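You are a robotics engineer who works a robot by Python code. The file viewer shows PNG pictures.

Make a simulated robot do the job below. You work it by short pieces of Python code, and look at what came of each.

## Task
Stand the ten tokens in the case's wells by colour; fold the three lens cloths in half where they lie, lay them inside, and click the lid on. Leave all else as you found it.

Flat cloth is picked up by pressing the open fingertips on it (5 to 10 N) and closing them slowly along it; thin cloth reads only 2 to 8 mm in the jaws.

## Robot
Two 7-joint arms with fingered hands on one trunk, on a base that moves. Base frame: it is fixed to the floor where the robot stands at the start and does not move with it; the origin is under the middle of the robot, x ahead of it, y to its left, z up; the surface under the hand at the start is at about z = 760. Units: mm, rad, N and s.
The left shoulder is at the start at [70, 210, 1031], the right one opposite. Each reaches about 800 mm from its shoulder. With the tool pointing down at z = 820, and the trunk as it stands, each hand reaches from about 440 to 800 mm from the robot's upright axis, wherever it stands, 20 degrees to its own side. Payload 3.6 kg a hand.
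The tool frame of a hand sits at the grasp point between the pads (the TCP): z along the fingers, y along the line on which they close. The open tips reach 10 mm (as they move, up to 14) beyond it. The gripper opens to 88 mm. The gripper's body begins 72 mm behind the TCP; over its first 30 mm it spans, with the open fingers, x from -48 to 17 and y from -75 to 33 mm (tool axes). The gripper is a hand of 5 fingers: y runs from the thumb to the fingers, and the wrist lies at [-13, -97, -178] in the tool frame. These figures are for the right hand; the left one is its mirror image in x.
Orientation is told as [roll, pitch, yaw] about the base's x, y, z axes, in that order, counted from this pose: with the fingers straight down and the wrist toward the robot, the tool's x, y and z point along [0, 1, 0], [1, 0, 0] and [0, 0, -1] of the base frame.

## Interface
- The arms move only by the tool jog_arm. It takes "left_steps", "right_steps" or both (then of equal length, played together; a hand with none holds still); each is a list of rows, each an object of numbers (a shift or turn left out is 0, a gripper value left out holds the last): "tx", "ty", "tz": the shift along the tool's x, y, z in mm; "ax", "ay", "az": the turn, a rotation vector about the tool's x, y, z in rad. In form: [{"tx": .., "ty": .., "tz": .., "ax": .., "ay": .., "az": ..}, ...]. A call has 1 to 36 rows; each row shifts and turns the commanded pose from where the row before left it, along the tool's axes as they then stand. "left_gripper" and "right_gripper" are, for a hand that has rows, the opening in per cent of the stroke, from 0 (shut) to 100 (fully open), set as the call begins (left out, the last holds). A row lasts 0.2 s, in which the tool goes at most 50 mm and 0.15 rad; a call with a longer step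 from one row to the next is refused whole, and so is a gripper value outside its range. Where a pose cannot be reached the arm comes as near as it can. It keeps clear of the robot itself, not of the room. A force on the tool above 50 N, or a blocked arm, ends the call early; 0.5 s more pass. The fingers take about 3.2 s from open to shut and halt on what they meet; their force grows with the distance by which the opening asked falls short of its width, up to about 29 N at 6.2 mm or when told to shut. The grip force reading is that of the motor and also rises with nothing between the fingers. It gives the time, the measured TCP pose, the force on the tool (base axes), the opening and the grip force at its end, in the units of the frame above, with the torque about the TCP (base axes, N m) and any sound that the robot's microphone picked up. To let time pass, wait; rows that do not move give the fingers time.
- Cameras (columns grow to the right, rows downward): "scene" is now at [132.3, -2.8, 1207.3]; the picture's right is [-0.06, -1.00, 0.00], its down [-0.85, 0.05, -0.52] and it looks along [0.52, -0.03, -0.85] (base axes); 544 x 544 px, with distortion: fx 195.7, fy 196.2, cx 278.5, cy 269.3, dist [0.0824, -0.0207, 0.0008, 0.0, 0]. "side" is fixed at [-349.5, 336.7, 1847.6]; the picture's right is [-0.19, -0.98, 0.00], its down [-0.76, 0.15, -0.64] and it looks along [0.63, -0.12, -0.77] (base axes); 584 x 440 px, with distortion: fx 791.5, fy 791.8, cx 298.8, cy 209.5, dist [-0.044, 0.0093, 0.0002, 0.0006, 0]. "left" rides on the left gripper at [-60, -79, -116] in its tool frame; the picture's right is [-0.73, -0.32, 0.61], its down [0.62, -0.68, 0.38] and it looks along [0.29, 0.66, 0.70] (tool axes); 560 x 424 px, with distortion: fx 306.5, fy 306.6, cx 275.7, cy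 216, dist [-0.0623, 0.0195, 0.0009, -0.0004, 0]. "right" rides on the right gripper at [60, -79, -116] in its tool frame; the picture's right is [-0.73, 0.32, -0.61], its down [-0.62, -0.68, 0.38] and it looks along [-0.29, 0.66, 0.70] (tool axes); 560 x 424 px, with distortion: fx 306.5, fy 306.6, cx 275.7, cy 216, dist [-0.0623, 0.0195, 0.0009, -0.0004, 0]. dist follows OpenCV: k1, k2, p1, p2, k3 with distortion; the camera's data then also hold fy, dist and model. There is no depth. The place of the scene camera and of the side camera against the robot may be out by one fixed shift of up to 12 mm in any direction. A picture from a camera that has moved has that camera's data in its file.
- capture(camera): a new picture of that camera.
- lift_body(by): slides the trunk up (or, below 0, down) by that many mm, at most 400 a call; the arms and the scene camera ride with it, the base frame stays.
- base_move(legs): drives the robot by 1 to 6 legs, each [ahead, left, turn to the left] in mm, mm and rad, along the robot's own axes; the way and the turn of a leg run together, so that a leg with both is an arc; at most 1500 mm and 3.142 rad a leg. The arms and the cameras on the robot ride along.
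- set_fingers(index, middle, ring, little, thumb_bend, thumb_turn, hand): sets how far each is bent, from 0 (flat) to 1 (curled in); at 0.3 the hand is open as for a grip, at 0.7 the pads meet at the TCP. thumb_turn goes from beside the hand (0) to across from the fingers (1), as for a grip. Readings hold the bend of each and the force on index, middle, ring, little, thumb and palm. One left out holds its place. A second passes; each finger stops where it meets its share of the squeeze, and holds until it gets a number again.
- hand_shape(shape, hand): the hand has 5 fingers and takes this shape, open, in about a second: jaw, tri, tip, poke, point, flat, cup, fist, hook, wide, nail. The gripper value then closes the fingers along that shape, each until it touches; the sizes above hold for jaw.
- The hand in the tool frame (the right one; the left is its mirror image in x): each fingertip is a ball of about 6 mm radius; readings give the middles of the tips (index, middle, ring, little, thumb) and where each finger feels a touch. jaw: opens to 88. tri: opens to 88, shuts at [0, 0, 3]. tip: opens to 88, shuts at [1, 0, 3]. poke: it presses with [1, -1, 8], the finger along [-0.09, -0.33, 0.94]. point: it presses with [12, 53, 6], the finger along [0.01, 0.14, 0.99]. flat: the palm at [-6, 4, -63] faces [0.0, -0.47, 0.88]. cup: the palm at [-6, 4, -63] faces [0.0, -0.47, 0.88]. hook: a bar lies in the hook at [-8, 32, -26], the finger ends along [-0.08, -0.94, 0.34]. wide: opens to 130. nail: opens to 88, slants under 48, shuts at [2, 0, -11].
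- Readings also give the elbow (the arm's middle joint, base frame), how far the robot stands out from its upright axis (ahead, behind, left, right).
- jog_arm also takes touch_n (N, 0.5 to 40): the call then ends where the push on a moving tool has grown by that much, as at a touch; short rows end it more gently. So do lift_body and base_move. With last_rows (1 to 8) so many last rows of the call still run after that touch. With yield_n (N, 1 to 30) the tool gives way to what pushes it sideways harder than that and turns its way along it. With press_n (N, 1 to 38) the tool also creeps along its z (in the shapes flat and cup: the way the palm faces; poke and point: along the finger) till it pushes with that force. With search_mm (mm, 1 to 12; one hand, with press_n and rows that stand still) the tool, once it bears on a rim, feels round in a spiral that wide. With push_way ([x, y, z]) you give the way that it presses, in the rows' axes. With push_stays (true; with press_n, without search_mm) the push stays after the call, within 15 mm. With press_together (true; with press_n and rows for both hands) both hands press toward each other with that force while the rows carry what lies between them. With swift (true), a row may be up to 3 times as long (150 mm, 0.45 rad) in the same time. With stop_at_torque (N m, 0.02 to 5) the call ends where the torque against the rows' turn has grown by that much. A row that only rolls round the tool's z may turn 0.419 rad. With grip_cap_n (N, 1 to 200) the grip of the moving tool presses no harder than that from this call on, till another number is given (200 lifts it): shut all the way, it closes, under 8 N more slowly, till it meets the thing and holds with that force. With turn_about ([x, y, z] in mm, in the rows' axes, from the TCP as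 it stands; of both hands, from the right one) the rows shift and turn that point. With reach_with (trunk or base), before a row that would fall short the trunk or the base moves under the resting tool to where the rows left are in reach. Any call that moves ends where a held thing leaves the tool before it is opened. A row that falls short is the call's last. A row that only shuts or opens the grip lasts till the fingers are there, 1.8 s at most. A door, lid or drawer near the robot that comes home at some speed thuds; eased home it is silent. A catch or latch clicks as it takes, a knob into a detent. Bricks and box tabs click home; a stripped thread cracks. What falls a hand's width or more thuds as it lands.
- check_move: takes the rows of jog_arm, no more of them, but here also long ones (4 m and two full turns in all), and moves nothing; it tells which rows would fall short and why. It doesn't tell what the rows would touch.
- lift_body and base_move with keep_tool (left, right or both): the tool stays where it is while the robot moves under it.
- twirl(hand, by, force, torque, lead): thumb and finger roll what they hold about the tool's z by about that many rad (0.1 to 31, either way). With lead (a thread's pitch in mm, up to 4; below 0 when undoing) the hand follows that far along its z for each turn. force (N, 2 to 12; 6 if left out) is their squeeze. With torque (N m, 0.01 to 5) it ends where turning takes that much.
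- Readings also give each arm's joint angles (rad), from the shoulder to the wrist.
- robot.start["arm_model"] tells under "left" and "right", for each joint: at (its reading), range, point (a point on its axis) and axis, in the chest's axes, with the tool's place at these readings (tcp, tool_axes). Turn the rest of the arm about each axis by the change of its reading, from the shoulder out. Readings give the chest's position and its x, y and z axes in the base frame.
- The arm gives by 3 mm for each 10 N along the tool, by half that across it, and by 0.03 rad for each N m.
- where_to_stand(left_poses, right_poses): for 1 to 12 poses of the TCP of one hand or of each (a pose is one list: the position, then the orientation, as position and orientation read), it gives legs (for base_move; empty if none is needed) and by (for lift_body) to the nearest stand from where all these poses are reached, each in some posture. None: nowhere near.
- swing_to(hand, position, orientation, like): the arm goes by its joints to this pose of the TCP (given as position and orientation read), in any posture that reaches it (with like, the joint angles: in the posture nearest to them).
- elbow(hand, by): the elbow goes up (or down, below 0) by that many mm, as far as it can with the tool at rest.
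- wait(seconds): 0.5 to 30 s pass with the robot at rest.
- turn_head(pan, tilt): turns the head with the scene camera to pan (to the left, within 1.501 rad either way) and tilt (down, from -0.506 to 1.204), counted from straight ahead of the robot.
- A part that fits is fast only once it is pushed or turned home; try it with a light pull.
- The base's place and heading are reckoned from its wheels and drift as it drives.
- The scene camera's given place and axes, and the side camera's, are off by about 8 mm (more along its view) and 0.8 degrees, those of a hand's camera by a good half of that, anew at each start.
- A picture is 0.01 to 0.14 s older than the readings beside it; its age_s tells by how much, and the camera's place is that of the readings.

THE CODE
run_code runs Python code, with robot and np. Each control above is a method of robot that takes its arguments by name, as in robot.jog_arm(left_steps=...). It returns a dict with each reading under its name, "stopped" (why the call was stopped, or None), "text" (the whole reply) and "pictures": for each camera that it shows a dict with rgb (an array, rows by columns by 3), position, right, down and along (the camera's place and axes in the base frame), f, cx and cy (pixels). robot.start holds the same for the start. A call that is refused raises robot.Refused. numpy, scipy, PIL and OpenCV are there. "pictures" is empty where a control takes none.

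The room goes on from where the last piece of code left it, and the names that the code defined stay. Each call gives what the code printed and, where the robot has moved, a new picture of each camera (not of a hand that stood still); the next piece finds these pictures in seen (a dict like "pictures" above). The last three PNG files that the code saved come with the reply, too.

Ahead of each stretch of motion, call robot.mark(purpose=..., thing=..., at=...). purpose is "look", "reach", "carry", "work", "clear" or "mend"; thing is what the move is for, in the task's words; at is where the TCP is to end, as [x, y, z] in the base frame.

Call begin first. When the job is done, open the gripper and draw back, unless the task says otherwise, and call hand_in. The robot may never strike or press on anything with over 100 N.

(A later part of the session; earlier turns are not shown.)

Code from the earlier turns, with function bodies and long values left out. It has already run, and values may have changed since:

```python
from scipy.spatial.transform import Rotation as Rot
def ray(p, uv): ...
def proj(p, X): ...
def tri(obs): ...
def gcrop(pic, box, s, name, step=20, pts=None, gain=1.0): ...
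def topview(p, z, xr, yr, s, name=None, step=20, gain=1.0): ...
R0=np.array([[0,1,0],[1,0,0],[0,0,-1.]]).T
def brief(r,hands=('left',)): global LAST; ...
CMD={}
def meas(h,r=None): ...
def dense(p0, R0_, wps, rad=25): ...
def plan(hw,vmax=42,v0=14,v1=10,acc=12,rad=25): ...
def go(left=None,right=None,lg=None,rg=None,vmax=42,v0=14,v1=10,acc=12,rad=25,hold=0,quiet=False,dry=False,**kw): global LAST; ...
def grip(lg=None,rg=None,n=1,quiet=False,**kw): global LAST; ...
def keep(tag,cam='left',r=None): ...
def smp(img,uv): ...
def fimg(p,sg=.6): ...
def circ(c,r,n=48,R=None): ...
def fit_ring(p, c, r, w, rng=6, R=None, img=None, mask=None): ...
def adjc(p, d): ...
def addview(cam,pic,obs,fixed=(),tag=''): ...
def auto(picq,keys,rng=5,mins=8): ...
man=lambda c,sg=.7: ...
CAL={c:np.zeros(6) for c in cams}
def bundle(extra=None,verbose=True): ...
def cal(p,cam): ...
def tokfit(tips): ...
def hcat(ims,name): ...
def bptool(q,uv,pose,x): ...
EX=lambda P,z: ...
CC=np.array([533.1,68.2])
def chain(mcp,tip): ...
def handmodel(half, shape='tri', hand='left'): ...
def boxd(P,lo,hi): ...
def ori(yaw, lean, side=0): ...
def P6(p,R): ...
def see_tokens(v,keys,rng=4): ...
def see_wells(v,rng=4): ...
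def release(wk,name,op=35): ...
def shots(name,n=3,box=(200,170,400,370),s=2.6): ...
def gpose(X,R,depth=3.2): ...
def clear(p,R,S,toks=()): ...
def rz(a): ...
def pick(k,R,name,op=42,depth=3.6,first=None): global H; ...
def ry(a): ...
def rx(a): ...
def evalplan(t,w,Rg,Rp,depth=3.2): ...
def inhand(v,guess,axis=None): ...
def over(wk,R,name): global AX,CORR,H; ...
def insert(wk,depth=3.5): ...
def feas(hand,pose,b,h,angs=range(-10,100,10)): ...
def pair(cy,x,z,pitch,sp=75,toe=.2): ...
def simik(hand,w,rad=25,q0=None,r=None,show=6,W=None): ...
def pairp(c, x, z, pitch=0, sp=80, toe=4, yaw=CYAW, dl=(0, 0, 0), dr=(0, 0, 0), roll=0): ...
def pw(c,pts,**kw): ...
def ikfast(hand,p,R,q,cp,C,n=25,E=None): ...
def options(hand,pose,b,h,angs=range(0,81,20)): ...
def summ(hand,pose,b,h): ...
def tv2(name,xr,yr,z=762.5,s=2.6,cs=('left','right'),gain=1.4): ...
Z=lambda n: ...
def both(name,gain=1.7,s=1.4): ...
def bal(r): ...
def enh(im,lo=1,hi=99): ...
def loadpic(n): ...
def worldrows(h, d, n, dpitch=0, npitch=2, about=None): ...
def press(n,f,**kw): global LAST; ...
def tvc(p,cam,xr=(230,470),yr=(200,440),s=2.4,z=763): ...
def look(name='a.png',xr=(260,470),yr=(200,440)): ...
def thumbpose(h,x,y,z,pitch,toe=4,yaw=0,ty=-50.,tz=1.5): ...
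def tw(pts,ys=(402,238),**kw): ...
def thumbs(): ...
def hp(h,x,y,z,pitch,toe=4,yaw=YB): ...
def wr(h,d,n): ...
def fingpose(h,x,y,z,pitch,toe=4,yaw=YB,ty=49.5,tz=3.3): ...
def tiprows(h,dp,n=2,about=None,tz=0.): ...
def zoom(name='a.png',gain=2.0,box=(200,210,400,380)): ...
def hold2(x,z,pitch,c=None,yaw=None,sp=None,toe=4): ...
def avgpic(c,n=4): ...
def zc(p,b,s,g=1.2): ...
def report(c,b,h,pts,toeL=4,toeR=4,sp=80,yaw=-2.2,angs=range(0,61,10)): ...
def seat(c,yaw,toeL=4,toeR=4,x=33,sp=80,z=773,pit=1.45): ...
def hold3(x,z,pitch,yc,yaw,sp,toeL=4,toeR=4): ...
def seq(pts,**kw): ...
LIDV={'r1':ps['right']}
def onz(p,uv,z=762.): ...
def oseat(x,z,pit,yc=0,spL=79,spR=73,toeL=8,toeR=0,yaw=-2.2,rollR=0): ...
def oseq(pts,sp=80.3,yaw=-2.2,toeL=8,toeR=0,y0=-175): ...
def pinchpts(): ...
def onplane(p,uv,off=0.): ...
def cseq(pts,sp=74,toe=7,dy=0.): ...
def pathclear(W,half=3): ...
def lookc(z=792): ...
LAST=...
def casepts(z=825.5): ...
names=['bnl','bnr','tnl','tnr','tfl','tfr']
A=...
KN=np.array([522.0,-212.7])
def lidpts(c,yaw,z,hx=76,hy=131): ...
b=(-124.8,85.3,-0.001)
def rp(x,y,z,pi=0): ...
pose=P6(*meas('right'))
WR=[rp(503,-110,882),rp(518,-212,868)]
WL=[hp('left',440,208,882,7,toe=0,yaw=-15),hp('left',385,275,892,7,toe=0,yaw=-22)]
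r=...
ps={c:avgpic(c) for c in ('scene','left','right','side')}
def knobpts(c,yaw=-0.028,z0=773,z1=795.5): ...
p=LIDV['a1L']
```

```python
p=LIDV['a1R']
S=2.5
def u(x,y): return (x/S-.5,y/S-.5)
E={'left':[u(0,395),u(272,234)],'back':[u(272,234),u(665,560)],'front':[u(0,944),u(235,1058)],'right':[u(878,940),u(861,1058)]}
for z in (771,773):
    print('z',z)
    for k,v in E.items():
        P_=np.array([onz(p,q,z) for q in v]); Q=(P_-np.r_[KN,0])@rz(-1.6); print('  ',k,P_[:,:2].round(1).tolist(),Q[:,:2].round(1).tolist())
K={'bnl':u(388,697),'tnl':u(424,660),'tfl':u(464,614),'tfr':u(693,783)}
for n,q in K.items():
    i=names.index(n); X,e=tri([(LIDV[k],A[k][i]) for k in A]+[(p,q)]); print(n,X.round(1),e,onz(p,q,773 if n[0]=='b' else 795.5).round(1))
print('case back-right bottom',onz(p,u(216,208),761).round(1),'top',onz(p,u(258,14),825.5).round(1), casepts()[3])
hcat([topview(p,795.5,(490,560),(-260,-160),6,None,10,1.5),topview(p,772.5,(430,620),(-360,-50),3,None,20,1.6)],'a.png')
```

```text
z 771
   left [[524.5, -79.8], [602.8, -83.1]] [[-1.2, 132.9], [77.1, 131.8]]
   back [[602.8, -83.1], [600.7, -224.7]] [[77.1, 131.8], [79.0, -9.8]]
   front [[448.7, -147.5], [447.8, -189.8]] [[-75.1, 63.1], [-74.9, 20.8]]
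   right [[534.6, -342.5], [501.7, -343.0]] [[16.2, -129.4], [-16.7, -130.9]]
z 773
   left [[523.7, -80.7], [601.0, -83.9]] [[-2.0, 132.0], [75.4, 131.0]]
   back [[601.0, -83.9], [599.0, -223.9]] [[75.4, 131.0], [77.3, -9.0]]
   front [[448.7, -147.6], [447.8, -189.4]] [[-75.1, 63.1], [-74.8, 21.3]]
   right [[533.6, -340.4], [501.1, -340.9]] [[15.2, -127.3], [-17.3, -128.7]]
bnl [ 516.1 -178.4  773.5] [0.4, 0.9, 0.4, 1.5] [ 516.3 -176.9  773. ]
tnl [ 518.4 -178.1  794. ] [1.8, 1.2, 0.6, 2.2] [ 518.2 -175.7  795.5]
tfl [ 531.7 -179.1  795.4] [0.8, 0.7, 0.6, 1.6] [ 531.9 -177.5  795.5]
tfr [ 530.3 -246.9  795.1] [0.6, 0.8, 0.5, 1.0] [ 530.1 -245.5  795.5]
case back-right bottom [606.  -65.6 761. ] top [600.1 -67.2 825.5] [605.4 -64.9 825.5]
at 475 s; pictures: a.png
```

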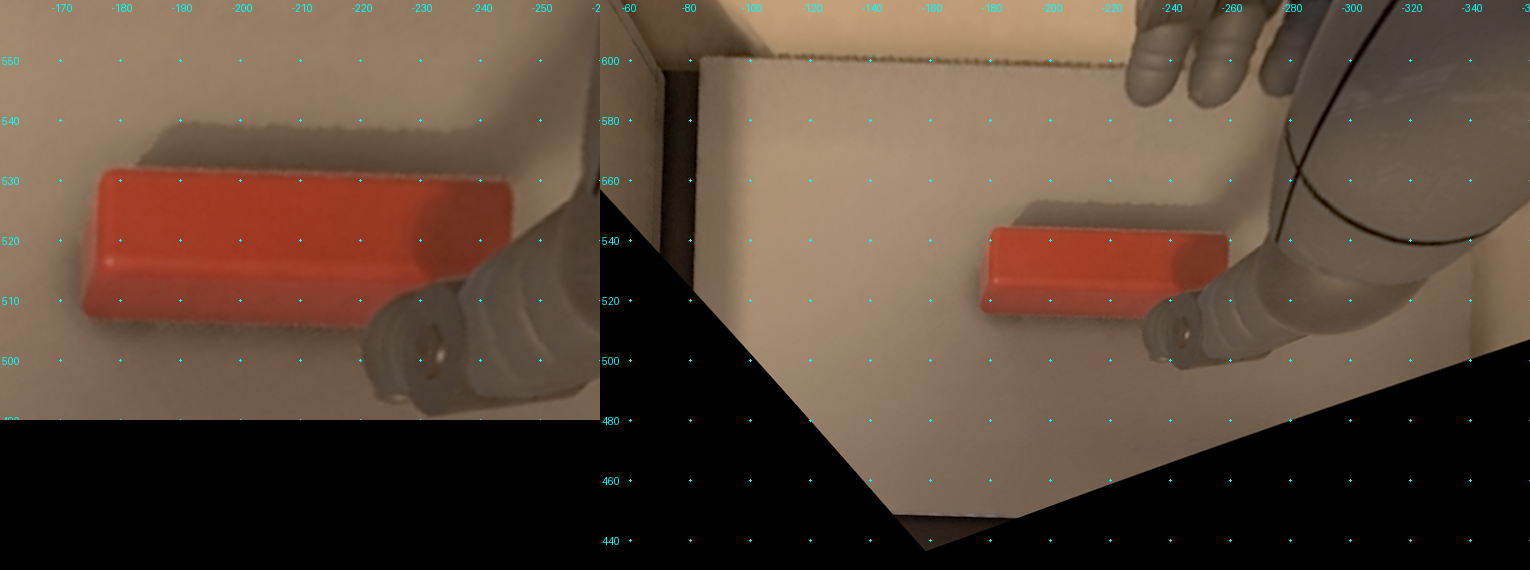

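```python
KN=np.array([523.3,-211.4]); YL=-1.55
robot.mark(purpose='reach',thing='lid',at=[523.3,-211.4,785])
r=go(right=[rp(523,-211.4,812),rp(523.0,-211.4,785)],vmax=20,v0=12,v1=5,rad=10,hold=1)
print({k:v for k,v in r.items() if k.startswith('right_finger')})
if not r['stopped'] and abs(r['right_contact_force'][2])<4:
    r=grip(rg=0,n=1,grip_cap_n=26)
    print({k:v for k,v in r.items() if k.startswith('right_finger')})
```

```text
t 476.4 stopped=None
 right p [523.4, -211.0, 784.4] o [0.002, 0.002, -0.021] F [0.0, -0.5, 0.7] T [0.03, 0.07, 0.05] w 42.8 gf 0.1 ff [0.0, 0.1, 0.0, 0.0, 0.1, 0.0]
   q [0.628, 0.391, -0.468, 0.899, 0.485, -0.764, 0.157] elb [140.0, -232.0, 1035.0]
  right joints allow a turn about the tool's z of: [1.047, -0.524]
{'right_finger_force': 0.1, 'right_finger forces': [0.0, 0.1, 0.0, 0.0, 0.1, 0.0], 'right_fingertips': [[5.1, 28.0, 3.7], [-9.1, 29.4, 3.7], [-23.8, 28.3, 1.1], [-36.5, 29.1, -10.5], [-1.5, -28.9, 2.2]]}
t 479.3 stopped=None
 right p [523.1, -210.8, 783.9] o [0.002, 0.004, -0.024] F [-0.6, 0.3, 1.7] T [-0.04, 0.1, 0.2] w 9.4 gf 26.4 ff [12.7, 8.3, 1.8, 2.6, 25.6, 0.0]
   q [0.63, 0.389, -0.468, 0.897, 0.483, -0.766, 0.159] elb [140.0, -231.0, 1035.0]
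  right joints allow a turn about the tool's z of: [1.047, -0.524]
{'right_finger_force': 26.4, 'right_finger forces': [12.7, 8.3, 1.8, 2.6, 25.6, 0.0], 'right_fingertips': [[0.6, 10.1, 1.8], [-10.1, 10.5, 3.5], [-23.3, 9.4, -0.3], [-37.4, 7.8, -10.0], [0.6, -14.0, 2.3]]}
at 479 s; pictures: scene, right, side
```

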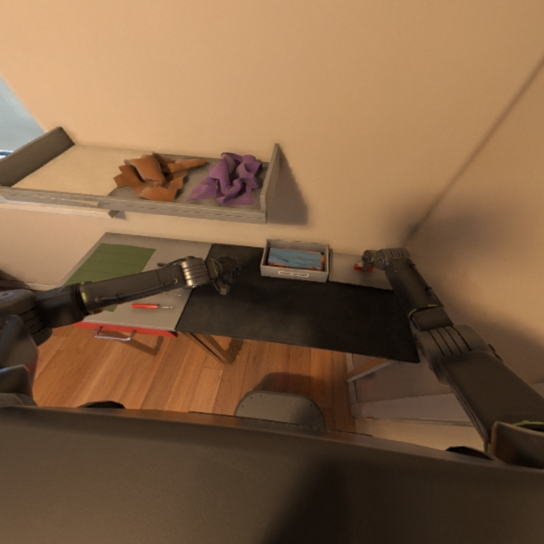

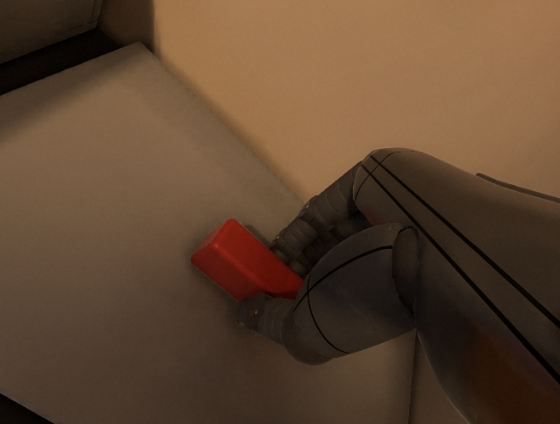

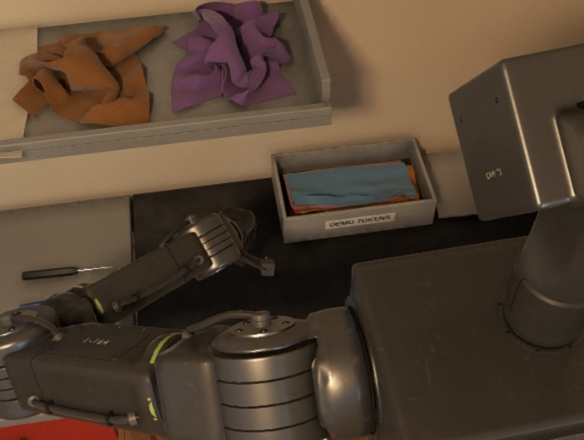

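```python
ps={c:avgpic(c) for c in ('right',)}
LIDV['g0']=cal(ps['right'],'right'); G0=meas('right'); F0=np.array(LAST['right_contact_force'])
robot.mark(purpose='carry',thing='lid',at=[533,68,845])
r=go(right=[rp(518,-209,794),rp(511,-207,820),rp(508,-204,866)],vmax=22,v0=5,v1=8,acc=5,rad=10,hold=2)
print({k:v for k,v in r.items() if k.startswith('right_finger')})
ps={c:avgpic(c) for c in ('right','scene','side')}
LIDV['g1']=cal(ps['right'],'right'); G1=meas('right')
hcat([gcrop(LIDV[k],(0,0,560,424),1.7,None,20,gain=1.7) for k in ('g0','g1')],'a.png')
hcat([gcrop(ps['scene'],(240,200,440,320),5,None,0,gain=1.3),gcrop(ps['side'],(260,100,500,260),3.5,None,0,gain=1.3)],'b.png')
```

```text
t 481.4 stopped=None
 right p [508.2, -204.4, 864.7] o [0.002, 0.002, -0.03] F [-0.5, 0.1, -1.8] T [-0.04, -0.02, -0.01] w 8.3 gf 26.4 ff [12.5, 8.0, 1.8, 1.9, 24.5, 0.1]
   q [0.567, 0.496, -0.424, 1.299, 0.459, -1.058, 0.288] elb [120.0, -262.0, 1035.0]
  right joints allow a turn about the tool's z of: [1.571, -1.222]
{'right_finger_force': 26.4, 'right_finger forces': [12.5, 8.0, 1.8, 1.9, 24.5, 0.1], 'right_fingertips': [[7.2, 11.3, 3.2], [-10.3, 8.6, 2.8], [-22.9, 9.0, 0.1], [-36.6, 7.1, -10.7], [0.8, -14.0, 1.7]]}
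at 481 s; pictures: scene, right, side, a.png, b.png
```

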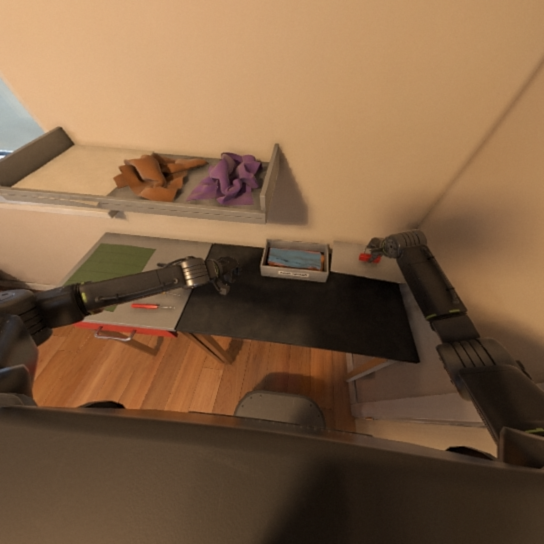

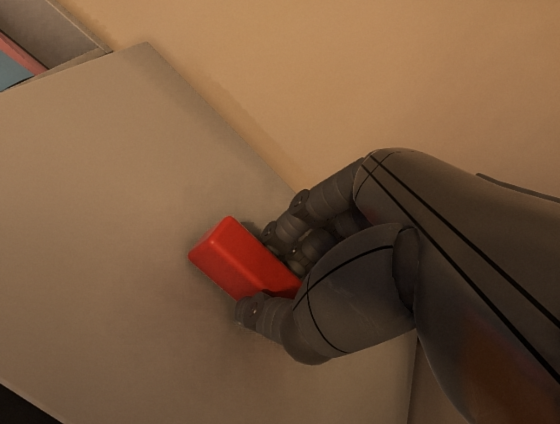

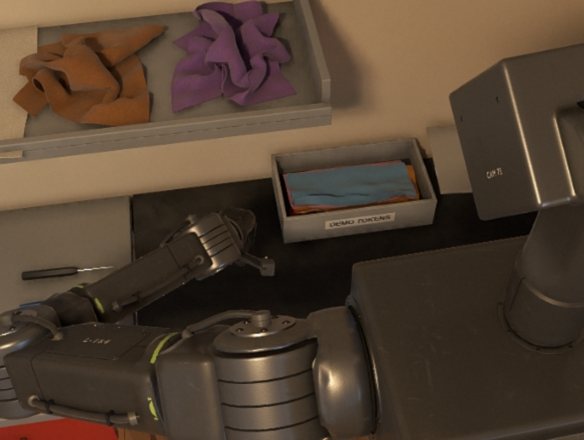

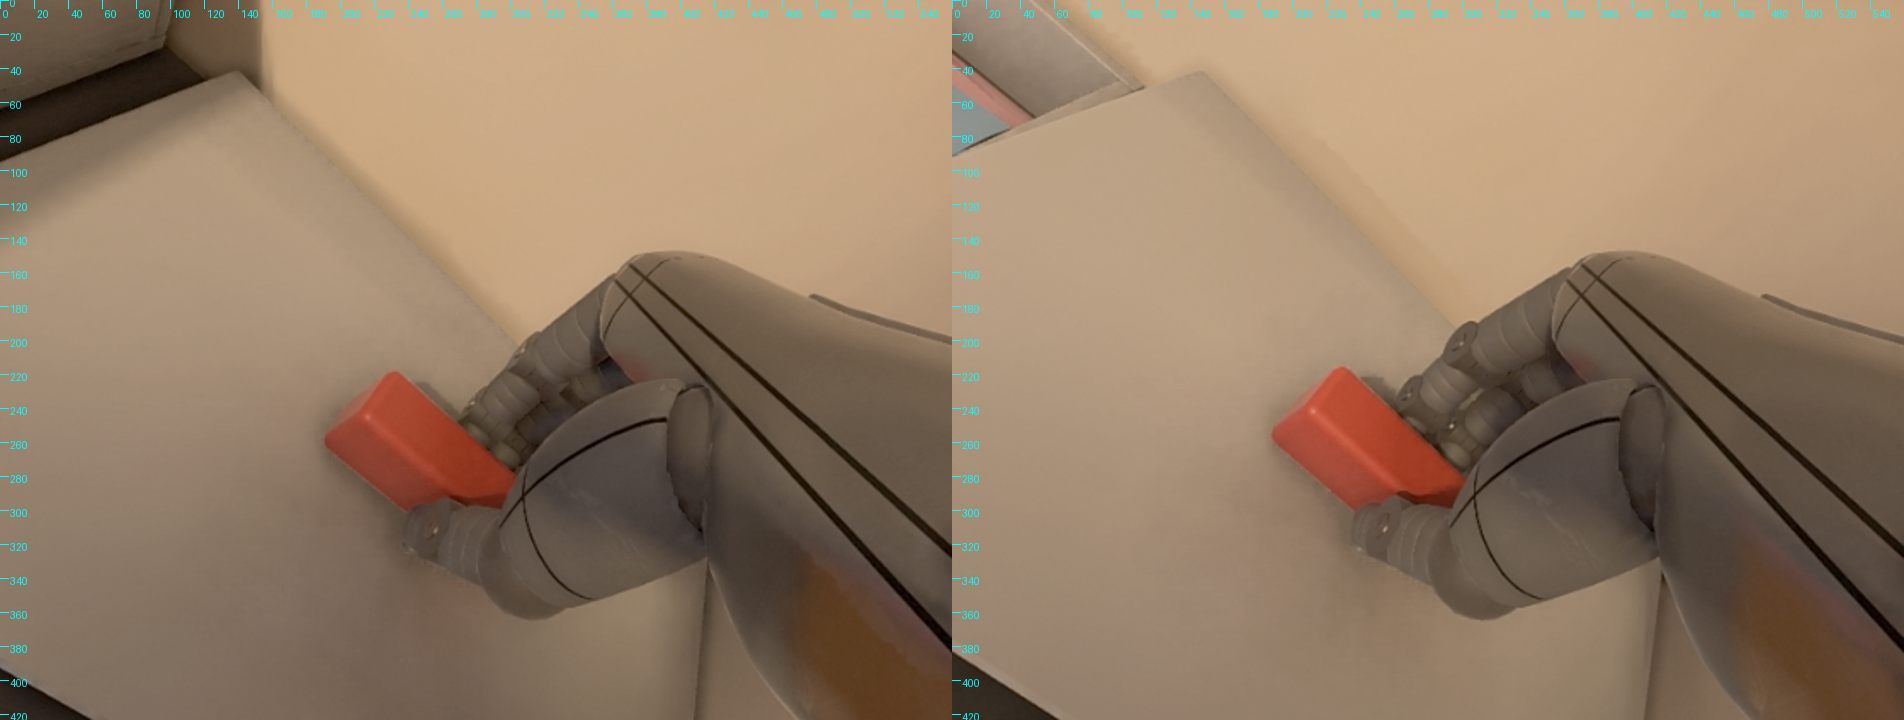

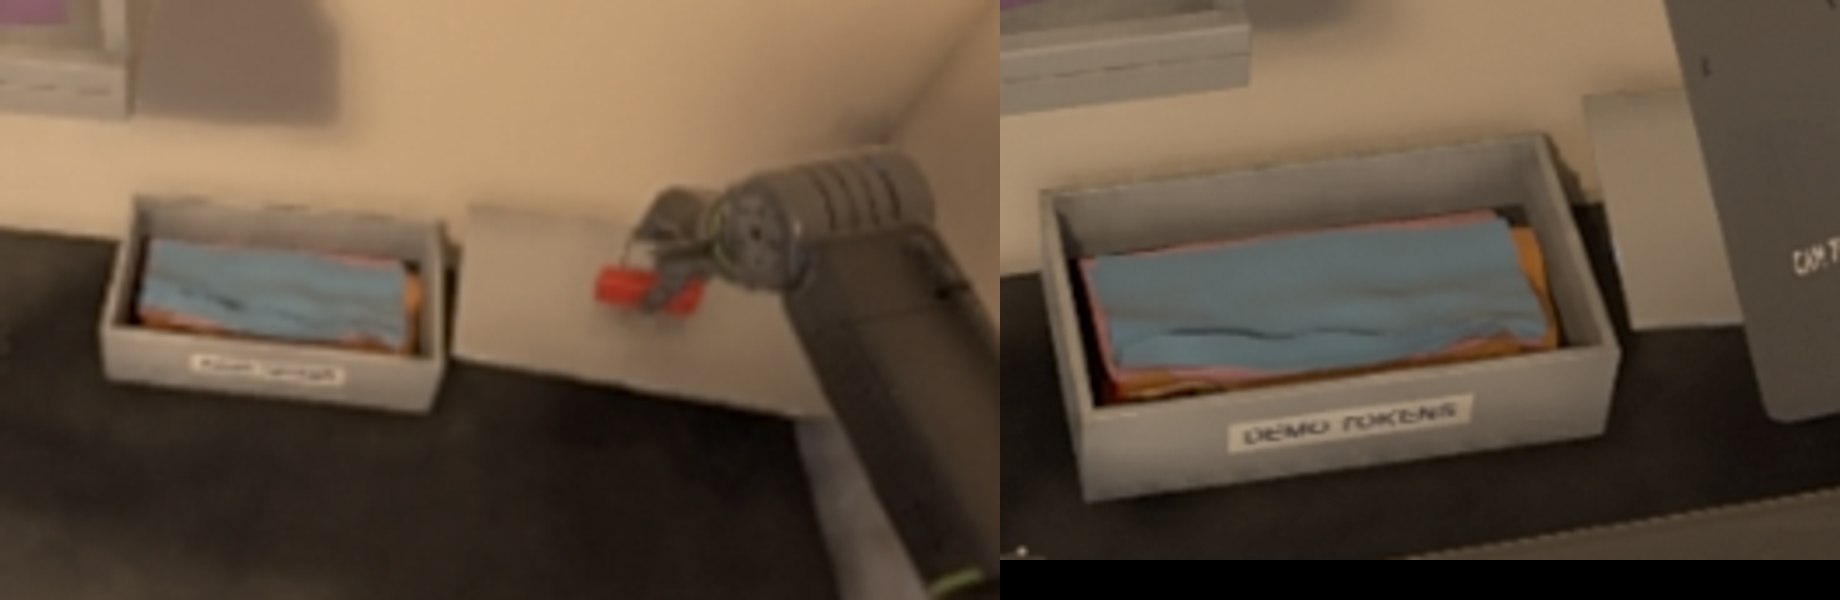

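```python
from scipy.optimize import least_squares
from scipy.ndimage import map_coordinates, gaussian_filter
def edgefind(p,a,b,n=14,w=5,t0=0,t1=1,ch=None):
    img=p['rgb'].astype(float); 
    img=np.stack([gaussian_filter(img[...,k],.7) for k in range(3)],-1)
    T=np.linspace(t0,t1,n); P3=np.array([a+(b-a)*t for t in T]); uv=proj(p,P3); uv2=proj(p,P3+(b-a)*.002); out=[]
    for q,q2,t in zip(uv,uv2,T):
        d=q2-q; d/=np.linalg.norm(d); nn=np.array([-d[1],d[0]]); s=np.arange(-w,w+.01,.25)
        if not(3<q[0]<img.shape[1]-4 and 3<q[1]<img.shape[0]-4): continue
        pr=np.zeros((len(s),3))
        for j in np.arange(-3,3.1,1):
            X=q+j*d+s[:,None]*nn
            pr+=np.stack([map_coordinates(img[...,k],[X[:,1],X[:,0]],order=1,mode='nearest') for k in range(3)],-1)/7
        g=np.linalg.norm(np.gradient(pr,axis=0),axis=1); i=g.argmax()
        if 1<i<len(s)-2:
            ww=np.clip(g-g[i]*.6,0,None)*(abs(s-s[i])<2); out.append((q+nn*(ww@s/ww.sum()),g[i]*4))
    return out
def linedist(p,uv,a,b):
    o,d=ray(p,uv); n=np.cross(a-o,b-o); n/=np.linalg.norm(n); return (d@n)/np.linalg.norm(d)*p['f']
LE={'left':((-76,131,0),(76,131,0)),'back':((76,131,0),(76,-131,0)),'front':((-76,131,0),(-76,-131,0)),'right':((76,-131,0),(-76,-131,0)),
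    'kfar':((8,34.5,22.3),(8,-34.5,22.3)),'kbn':((-8,34.5,0),(-8,-34.5,0)),'kleft':((-8,35,22.3),(8,35,22.3))}
def lp(x,e): R=Rot.from_rotvec(x[3:]).as_matrix(); return x[:3]+R@np.array(LE[e][0],float),x[:3]+R@np.array(LE[e][1],float)
def collect(p,x,spec,w=6):
    return [(p,e,uv) for e,(t0,t1) in spec.items() for uv,g in edgefind(p,*lp(x,e),t0=t0,t1=t1,w=w,n=10 if e[0]!='k' else 5)]
def fitlid(obs,x0,sig):
    f=lambda x: np.r_[[linedist(p,uv,*lp(x,e)) for p,e,uv in obs],(x-x0)/sig*.5]
    s=least_squares(f,x0,loss='soft_l1',f_scale=.5,x_scale=[1,1,1,.01,.01,.01]); r_=f(s.x)[:len(obs)]
    print('lid',s.x[:3].round(1),np.degrees(s.x[3:]).round(2),'res',{e:round(float(np.mean([v for v,o in zip(r_,obs) if o[1]==e])),2) for e in set(o[1] for o in obs)},'rms %.2f'%r_.std()); return s.x
specR={'left':(.5,.95),'back':(.04,.55),'front':(.27,.42),'right':(.47,.66),'kfar':(.08,.3),'kbn':(.08,.45)}
x0=np.array([523.6,-211.5,772.5,0,0,np.radians(-1.5)])
ob0=collect(LIDV['g0'],x0,specR,8); X0=fitlid(ob0,x0,np.array([5,5,3,.05,.05,.05]))
ob0=collect(LIDV['g0'],X0,specR,3); X0=fitlid(ob0,X0,np.array([5,5,3,.05,.05,.05]))
X0f=fitlid(ob0,np.r_[X0[:2],772.5,0,0,X0[5]],np.array([5,5,3,.0005,.0005,.05]))
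x1=X0+np.r_[G1[0]-G0[0],0,0,np.radians(-1.5)]
ob1=collect(LIDV['g1'],x1,specR,8); X1=fitlid(ob1,x1,np.array([5,5,3,.05,.05,.05]))
ob1=collect(LIDV['g1'],X1,specR,3); X1=fitlid(ob1,X1,np.array([5,5,3,.05,.05,.05]))
hcat([gcrop(LIDV[k],(0,0,560,424),1.7,None,20,gain=1.7,pts=np.array([o[2] for o in ob])) for k,ob in (('g0',ob0),('g1',ob1))],'a.png')
print(G0[0],G1[0])
```

```text
lid [ 522.8 -214.2  771.8] [ 0.9  0.7 -3.5] res {'back': -2.01, 'front': -0.37, 'left': -0.4, 'right': -0.01, 'kfar': -1.55, 'kbn': 1.07} rms 2.21
lid [ 522.5 -214.4  771.8] [ 1.   1.2 -4. ] res {'back': 0.09, 'front': -0.06, 'left': 0.02, 'right': 0.12, 'kfar': -0.24, 'kbn': 0.61} rms 0.55
lid [ 522.5 -212.9  771.3] [ 0.   0.  -4.4] res {'back': 0.43, 'front': 0.75, 'left': 0.1, 'right': 0.83, 'kfar': -2.03, 'kbn': -0.31} rms 1.02
lid [ 506.7 -205.4  852.8] [ 0.6  0.8 -7.6] res {'back': 0.07, 'front': -0.07, 'left': -0.14, 'right': 0.05, 'kfar': -0.2, 'kbn': 0.47} rms 0.74
lid [ 506.8 -205.6  852.7] [ 0.4  0.6 -7.4] res {'back': 0.24, 'front': -0.09, 'left': 0.01, 'kfar': -0.33, 'kbn': 0.49} rms 0.67
[ 523.1 -210.8  783.9] [ 508.2 -204.4  864.7]
at 481 s; pictures: a.png
```

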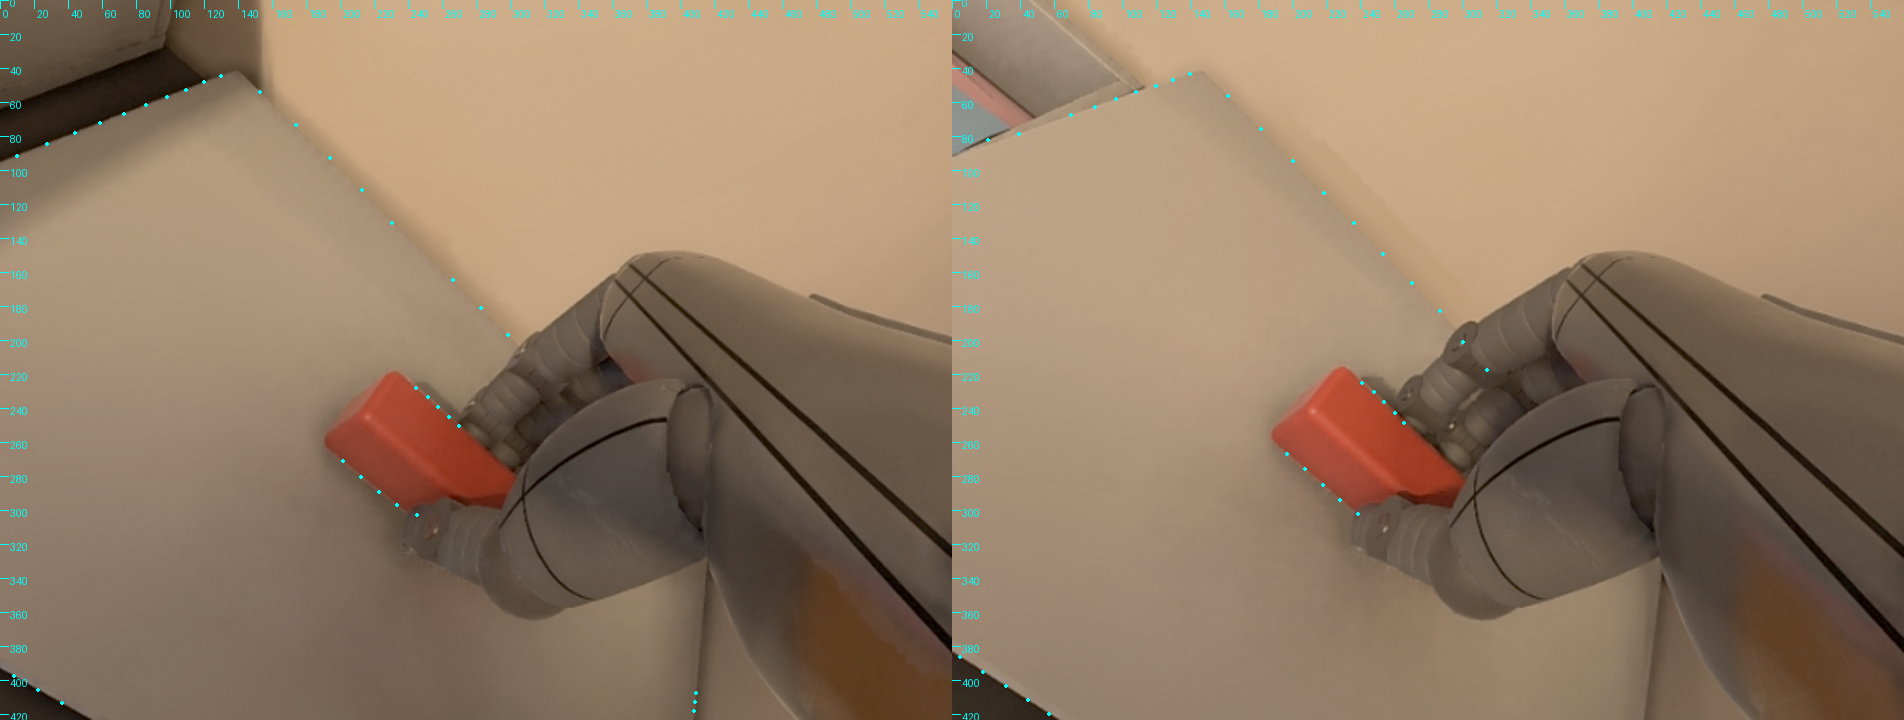

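```python
pS=cal(ps['scene'],'scene'); pD=cal(ps['side'],'side') if 'side' in CAL else LIDV['side2']
print(CAL.keys())
def outline(x,n=12): return np.array([a+(b-a)*t for e in ('left','back','front','right') for a,b in [lp(x,e)] for t in np.linspace(0,1,n)])
hcat([gcrop(pS,(240,200,440,320),5,None,0,gain=1.3,pts=proj(pS,np.r_[outline(X1),casepts()])),gcrop(pD,(260,100,500,260),3.5,None,0,gain=1.3,pts=proj(pD,np.r_[outline(X1),casepts()]))],'b.png')
p=LIDV['g1']; gcrop(p,(0,0,200,120),7,'a.png',10,gain=1.7,pts=proj(p,np.r_[outline(X1),casepts()]))
```

```text
dict_keys(['left', 'scene', 'side', 'right'])
at 481 s; pictures: b.png, a.png
```

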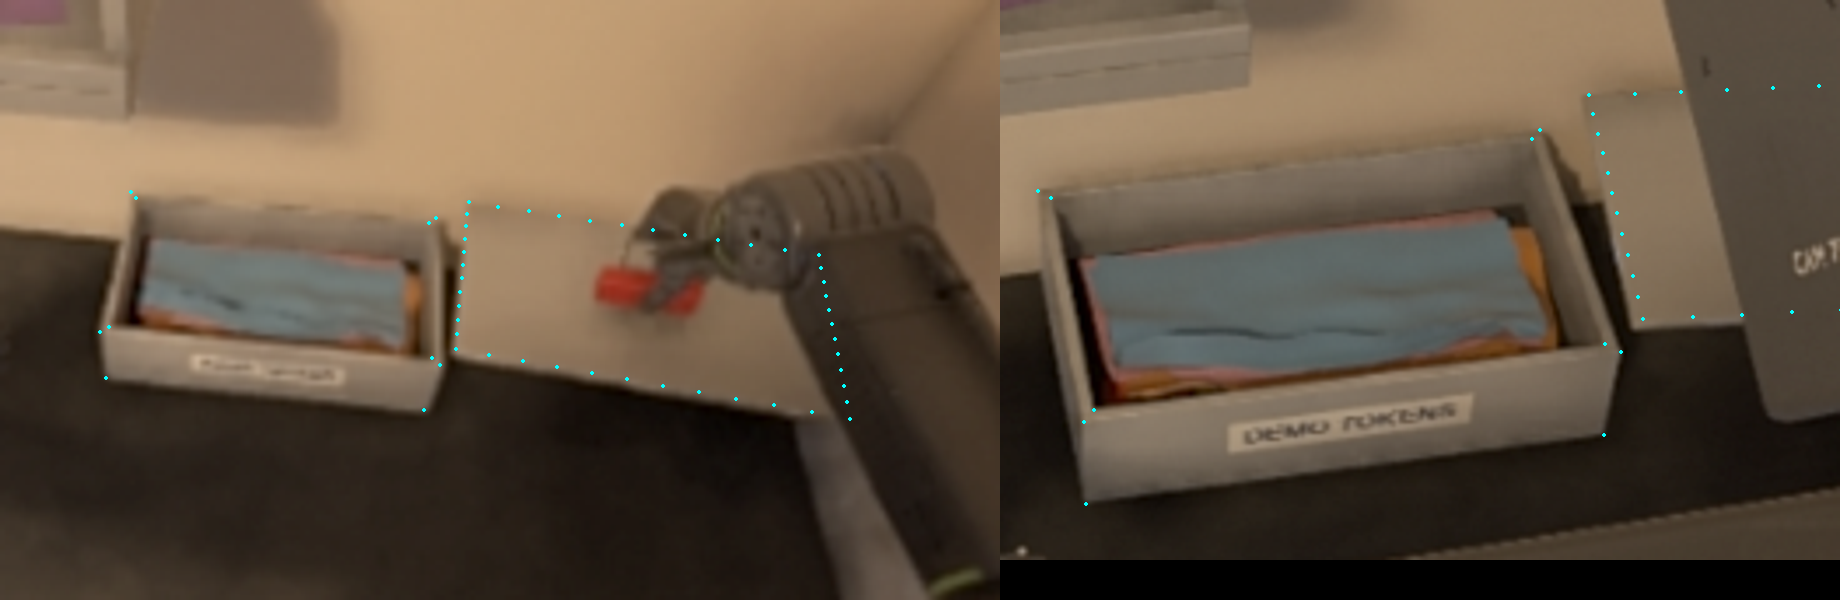

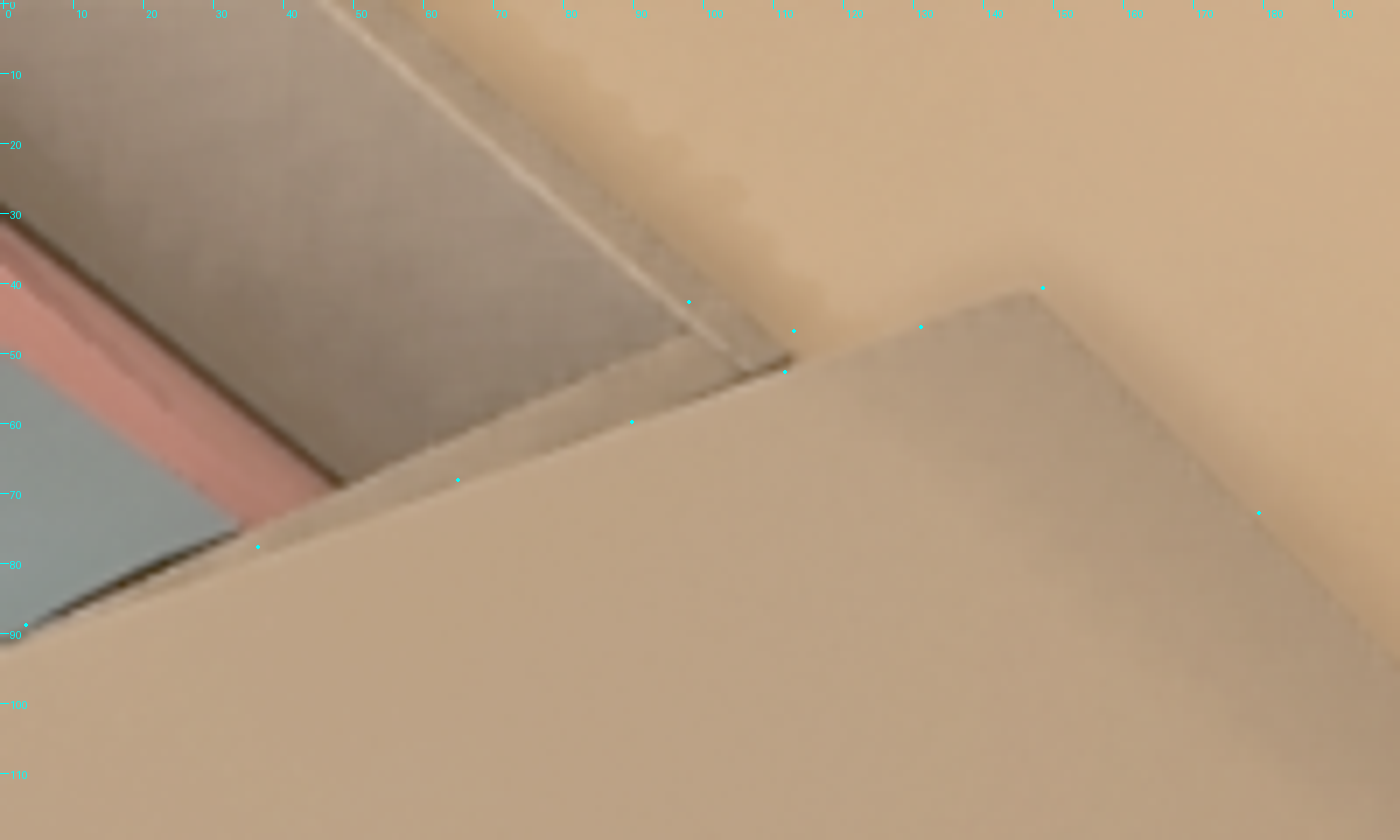

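```python
CC2=np.array([532.5,66.3])
off=G1[1].T@(X1[:3]-G1[0]); dyaw=np.degrees(X1[5])-np.degrees(LAST['right_orientation'][2]); print(off,dyaw)
def forlid(x,y,z,yaw=-1.6):
    R=rz(yaw-dyaw)@R0; return P6(np.array([x,y,z])-R@off,R)
W=[forlid(508,-165,857,-3),forlid(514,-60,859),forlid(524,50,855),forlid(527,66.3,848)]
o=simik('right',W,show=3)
robot.mark(purpose='carry',thing='lid',at=list(np.round(forlid(532.5,66.3,832)[:3],1)))
r=go(right=W,vmax=36,v0=8,v1=6,acc=8,rad=25,hold=2)
print({k:v for k,v in r.items() if k.startswith('right_finger')})
ps={c:avgpic(c) for c in ('right','left','scene','side')}
V={c:cal(ps[c],c) for c in ps}; G2=meas('right')
x2=np.r_[G2[0]+G2[1]@off,X1[3:5],np.radians(dyaw)+LAST['right_orientation'][2]]
print(x2)
CC=np.array(CC,float); CC[:2]=CC2
pts=np.r_[outline(x2),casepts()]
hcat([gcrop(V['right'],(0,0,560,424),1.7,None,20,gain=1.7,pts=proj(V['right'],pts)),gcrop(V['left'],(220,0,560,230),3,None,20,gain=1.7,pts=proj(V['left'],pts))],'a.png')
hcat([gcrop(V['scene'],(240,200,400,310),5,None,0,gain=1.3,pts=proj(V['scene'],pts)),gcrop(V['side'],(255,110,455,255),5,None,0,gain=1.3,pts=proj(V['side'],pts))],'b.png')
```

```text
[-1.3 -1.4 12. ] -5.647983213599116
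    [ 508. -204.  866.] [ 0.57  0.5  -0.43  1.3   0.46 -1.06  0.29] [ 121.3 -263.5 1034.7] err 0.0
    [515.5 -58.6 870.6] [ 0.64  0.26 -0.56  1.29  0.28 -1.13  0.41] [ 149.5 -192.1 1026. ] err 0.0
    [528.3  67.7 860. ] [ 0.76 -0.03 -0.67  0.98  0.09 -1.07  0.57] [ 178.2  -99.8 1046.7] err 0.0
t 484.3 stopped=None
 right p [528.6, 67.9, 858.7] o [-0.003, 0.003, 0.07] F [-0.1, -0.3, -1.5] T [-0.01, 0.03, 0.03] w 8.6 gf 26.3 ff [12.5, 8.5, 2.1, 1.8, 25.2, 0.2]
   q [0.782, -0.009, -0.733, 0.984, 0.133, -1.07, 0.609] elb [181.0, -105.0, 1051.0]
  right joints allow a turn about the tool's z of: [0.698, -1.047]
{'right_finger_force': 26.3, 'right_finger forces': [12.5, 8.5, 2.1, 1.8, 25.2, 0.2], 'right_fingertips': [[6.9, 10.5, 3.1], [-10.3, 8.6, 2.8], [-22.9, 9.0, 0.1], [-36.6, 7.1, -10.7], [0.8, -14.0, 1.7]]}
[527.3  66.5 846.8   0.    0.   -0. ]
at 484 s; pictures: scene, right, side, a.png, b.png
```

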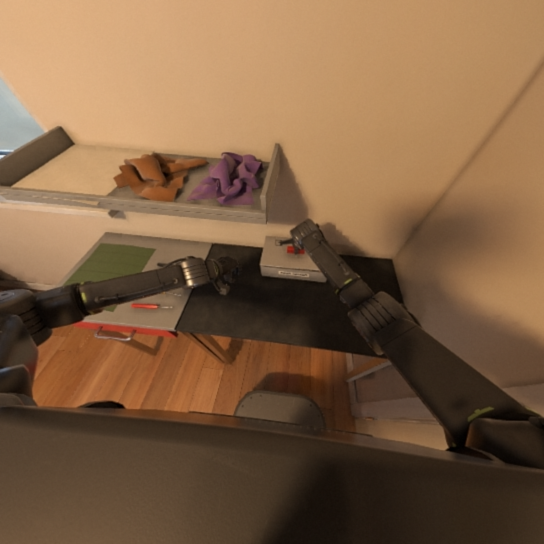

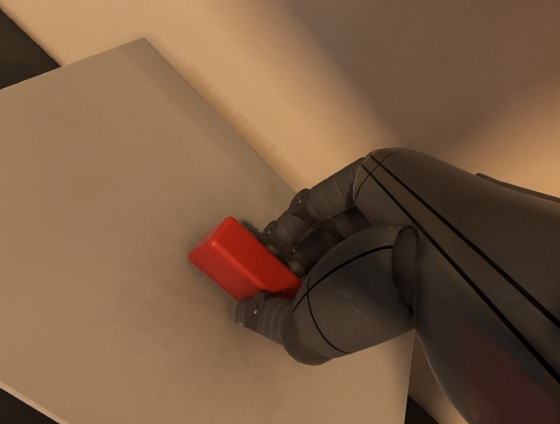

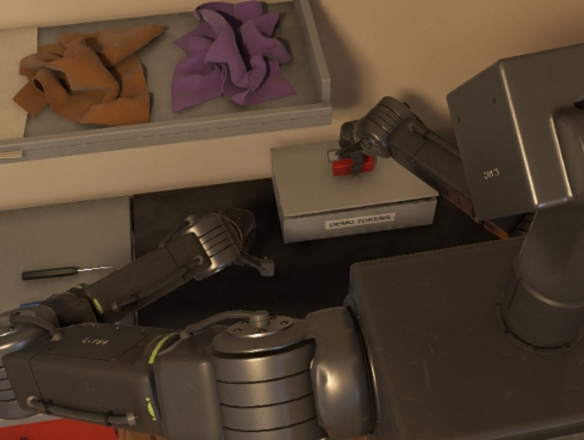

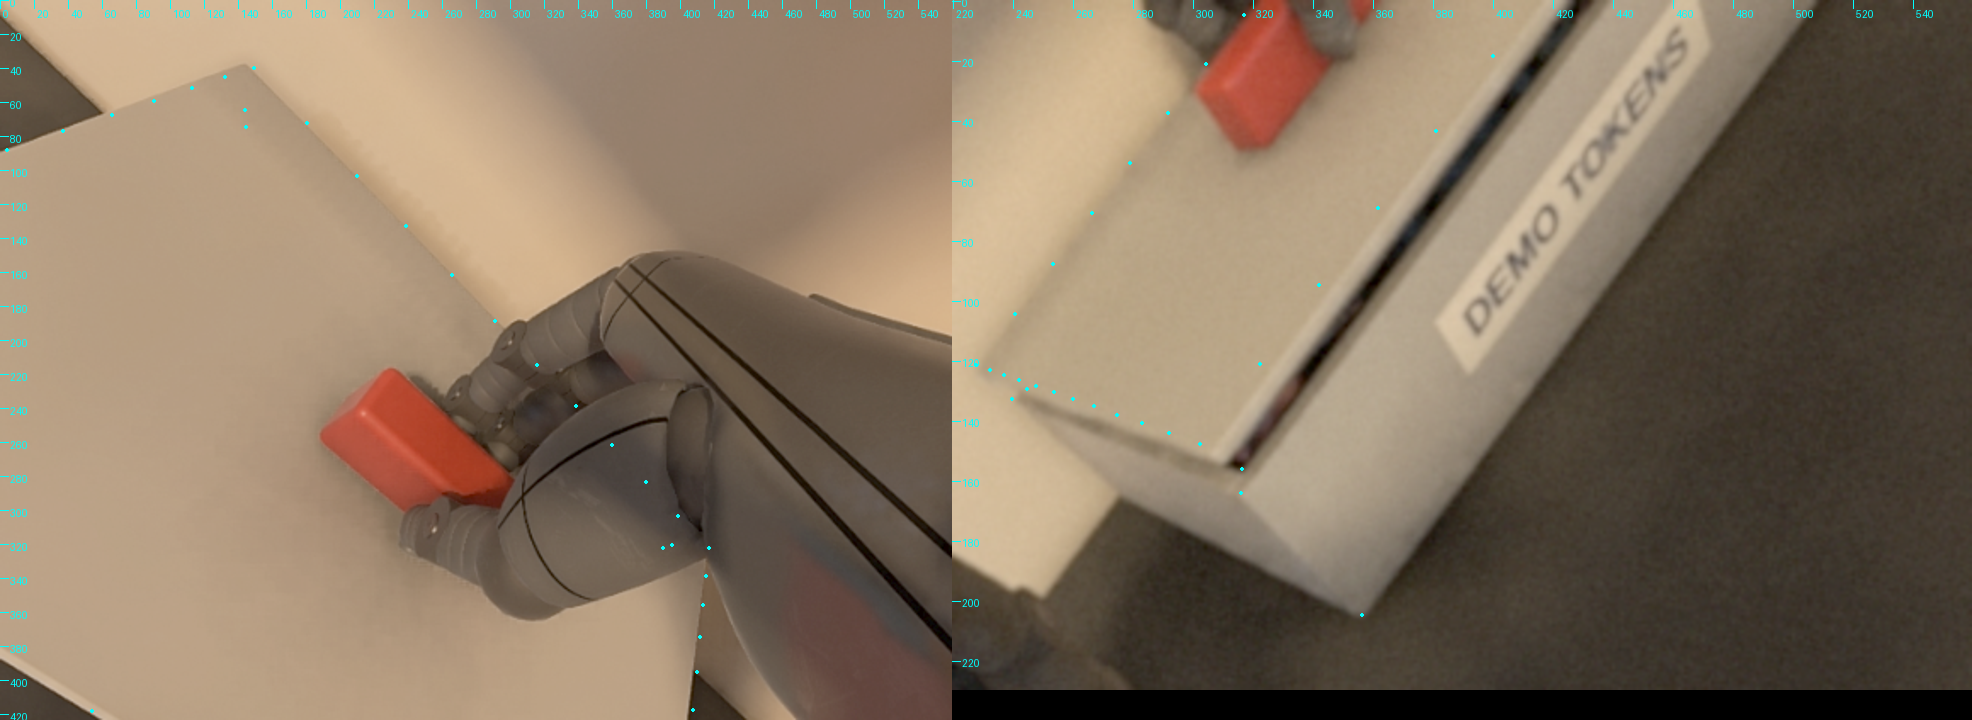

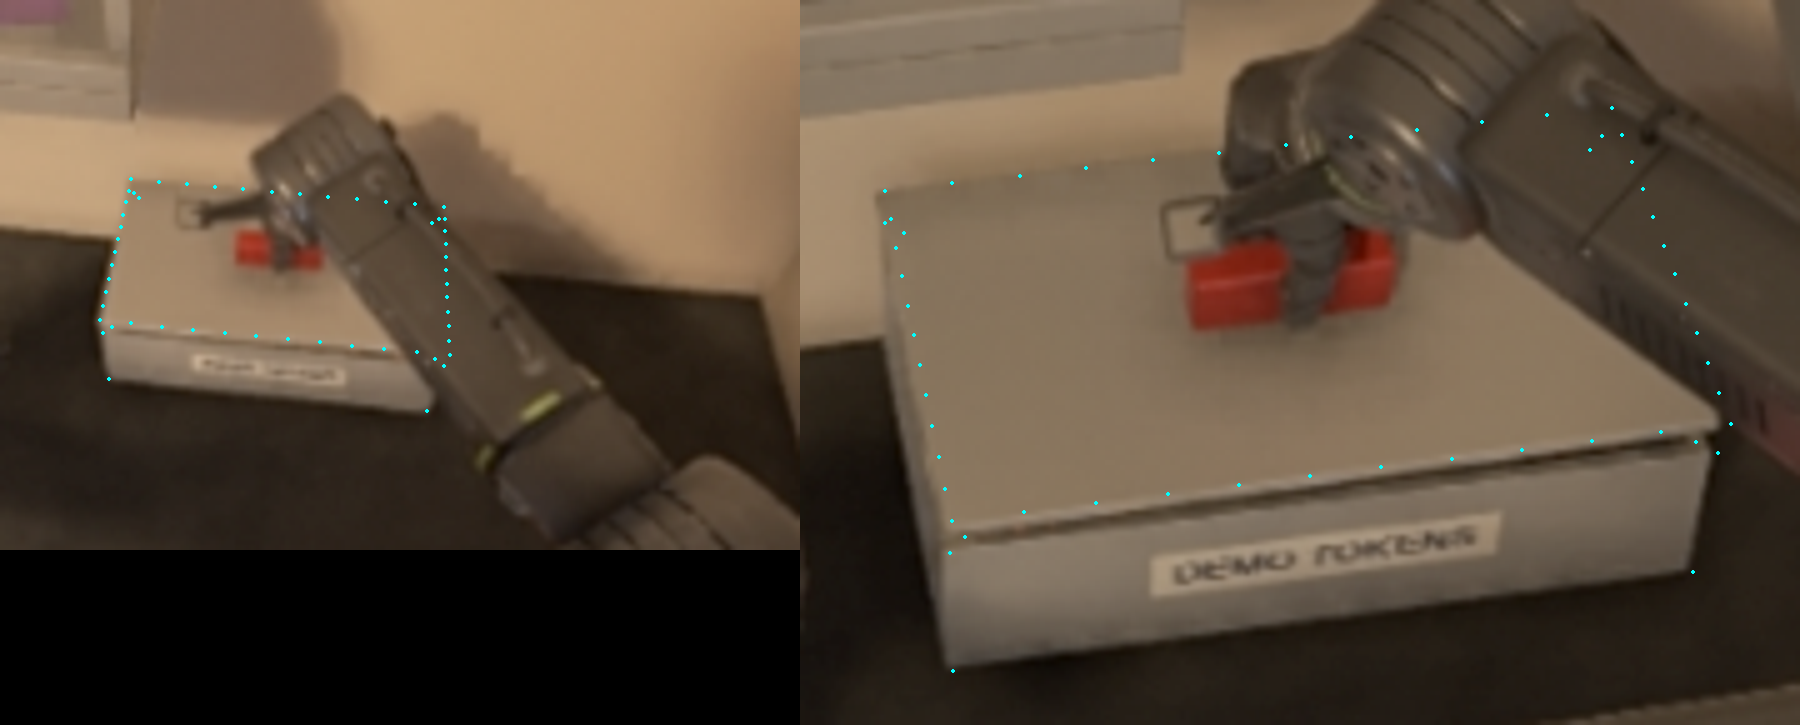

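```python
ps={c:avgpic(c,8) for c in ('right','left','scene','side')}
V={c:cal(ps[c],c) for c in ps}
gcrop(V['left'],(215,80,385,215),9,'a.png',10,gain=1.5)
gcrop(V['side'],(260,135,450,250),9,'b.png',10,gain=1.3)
hcat([gcrop(V['right'],(0,360,100,424),8,None,10,gain=1.6),gcrop(LIDV['g1'],(0,360,100,424),8,None,10,gain=1.6)],'c.png')
```

```text
at 484 s; pictures: a.png, b.png, c.png
```

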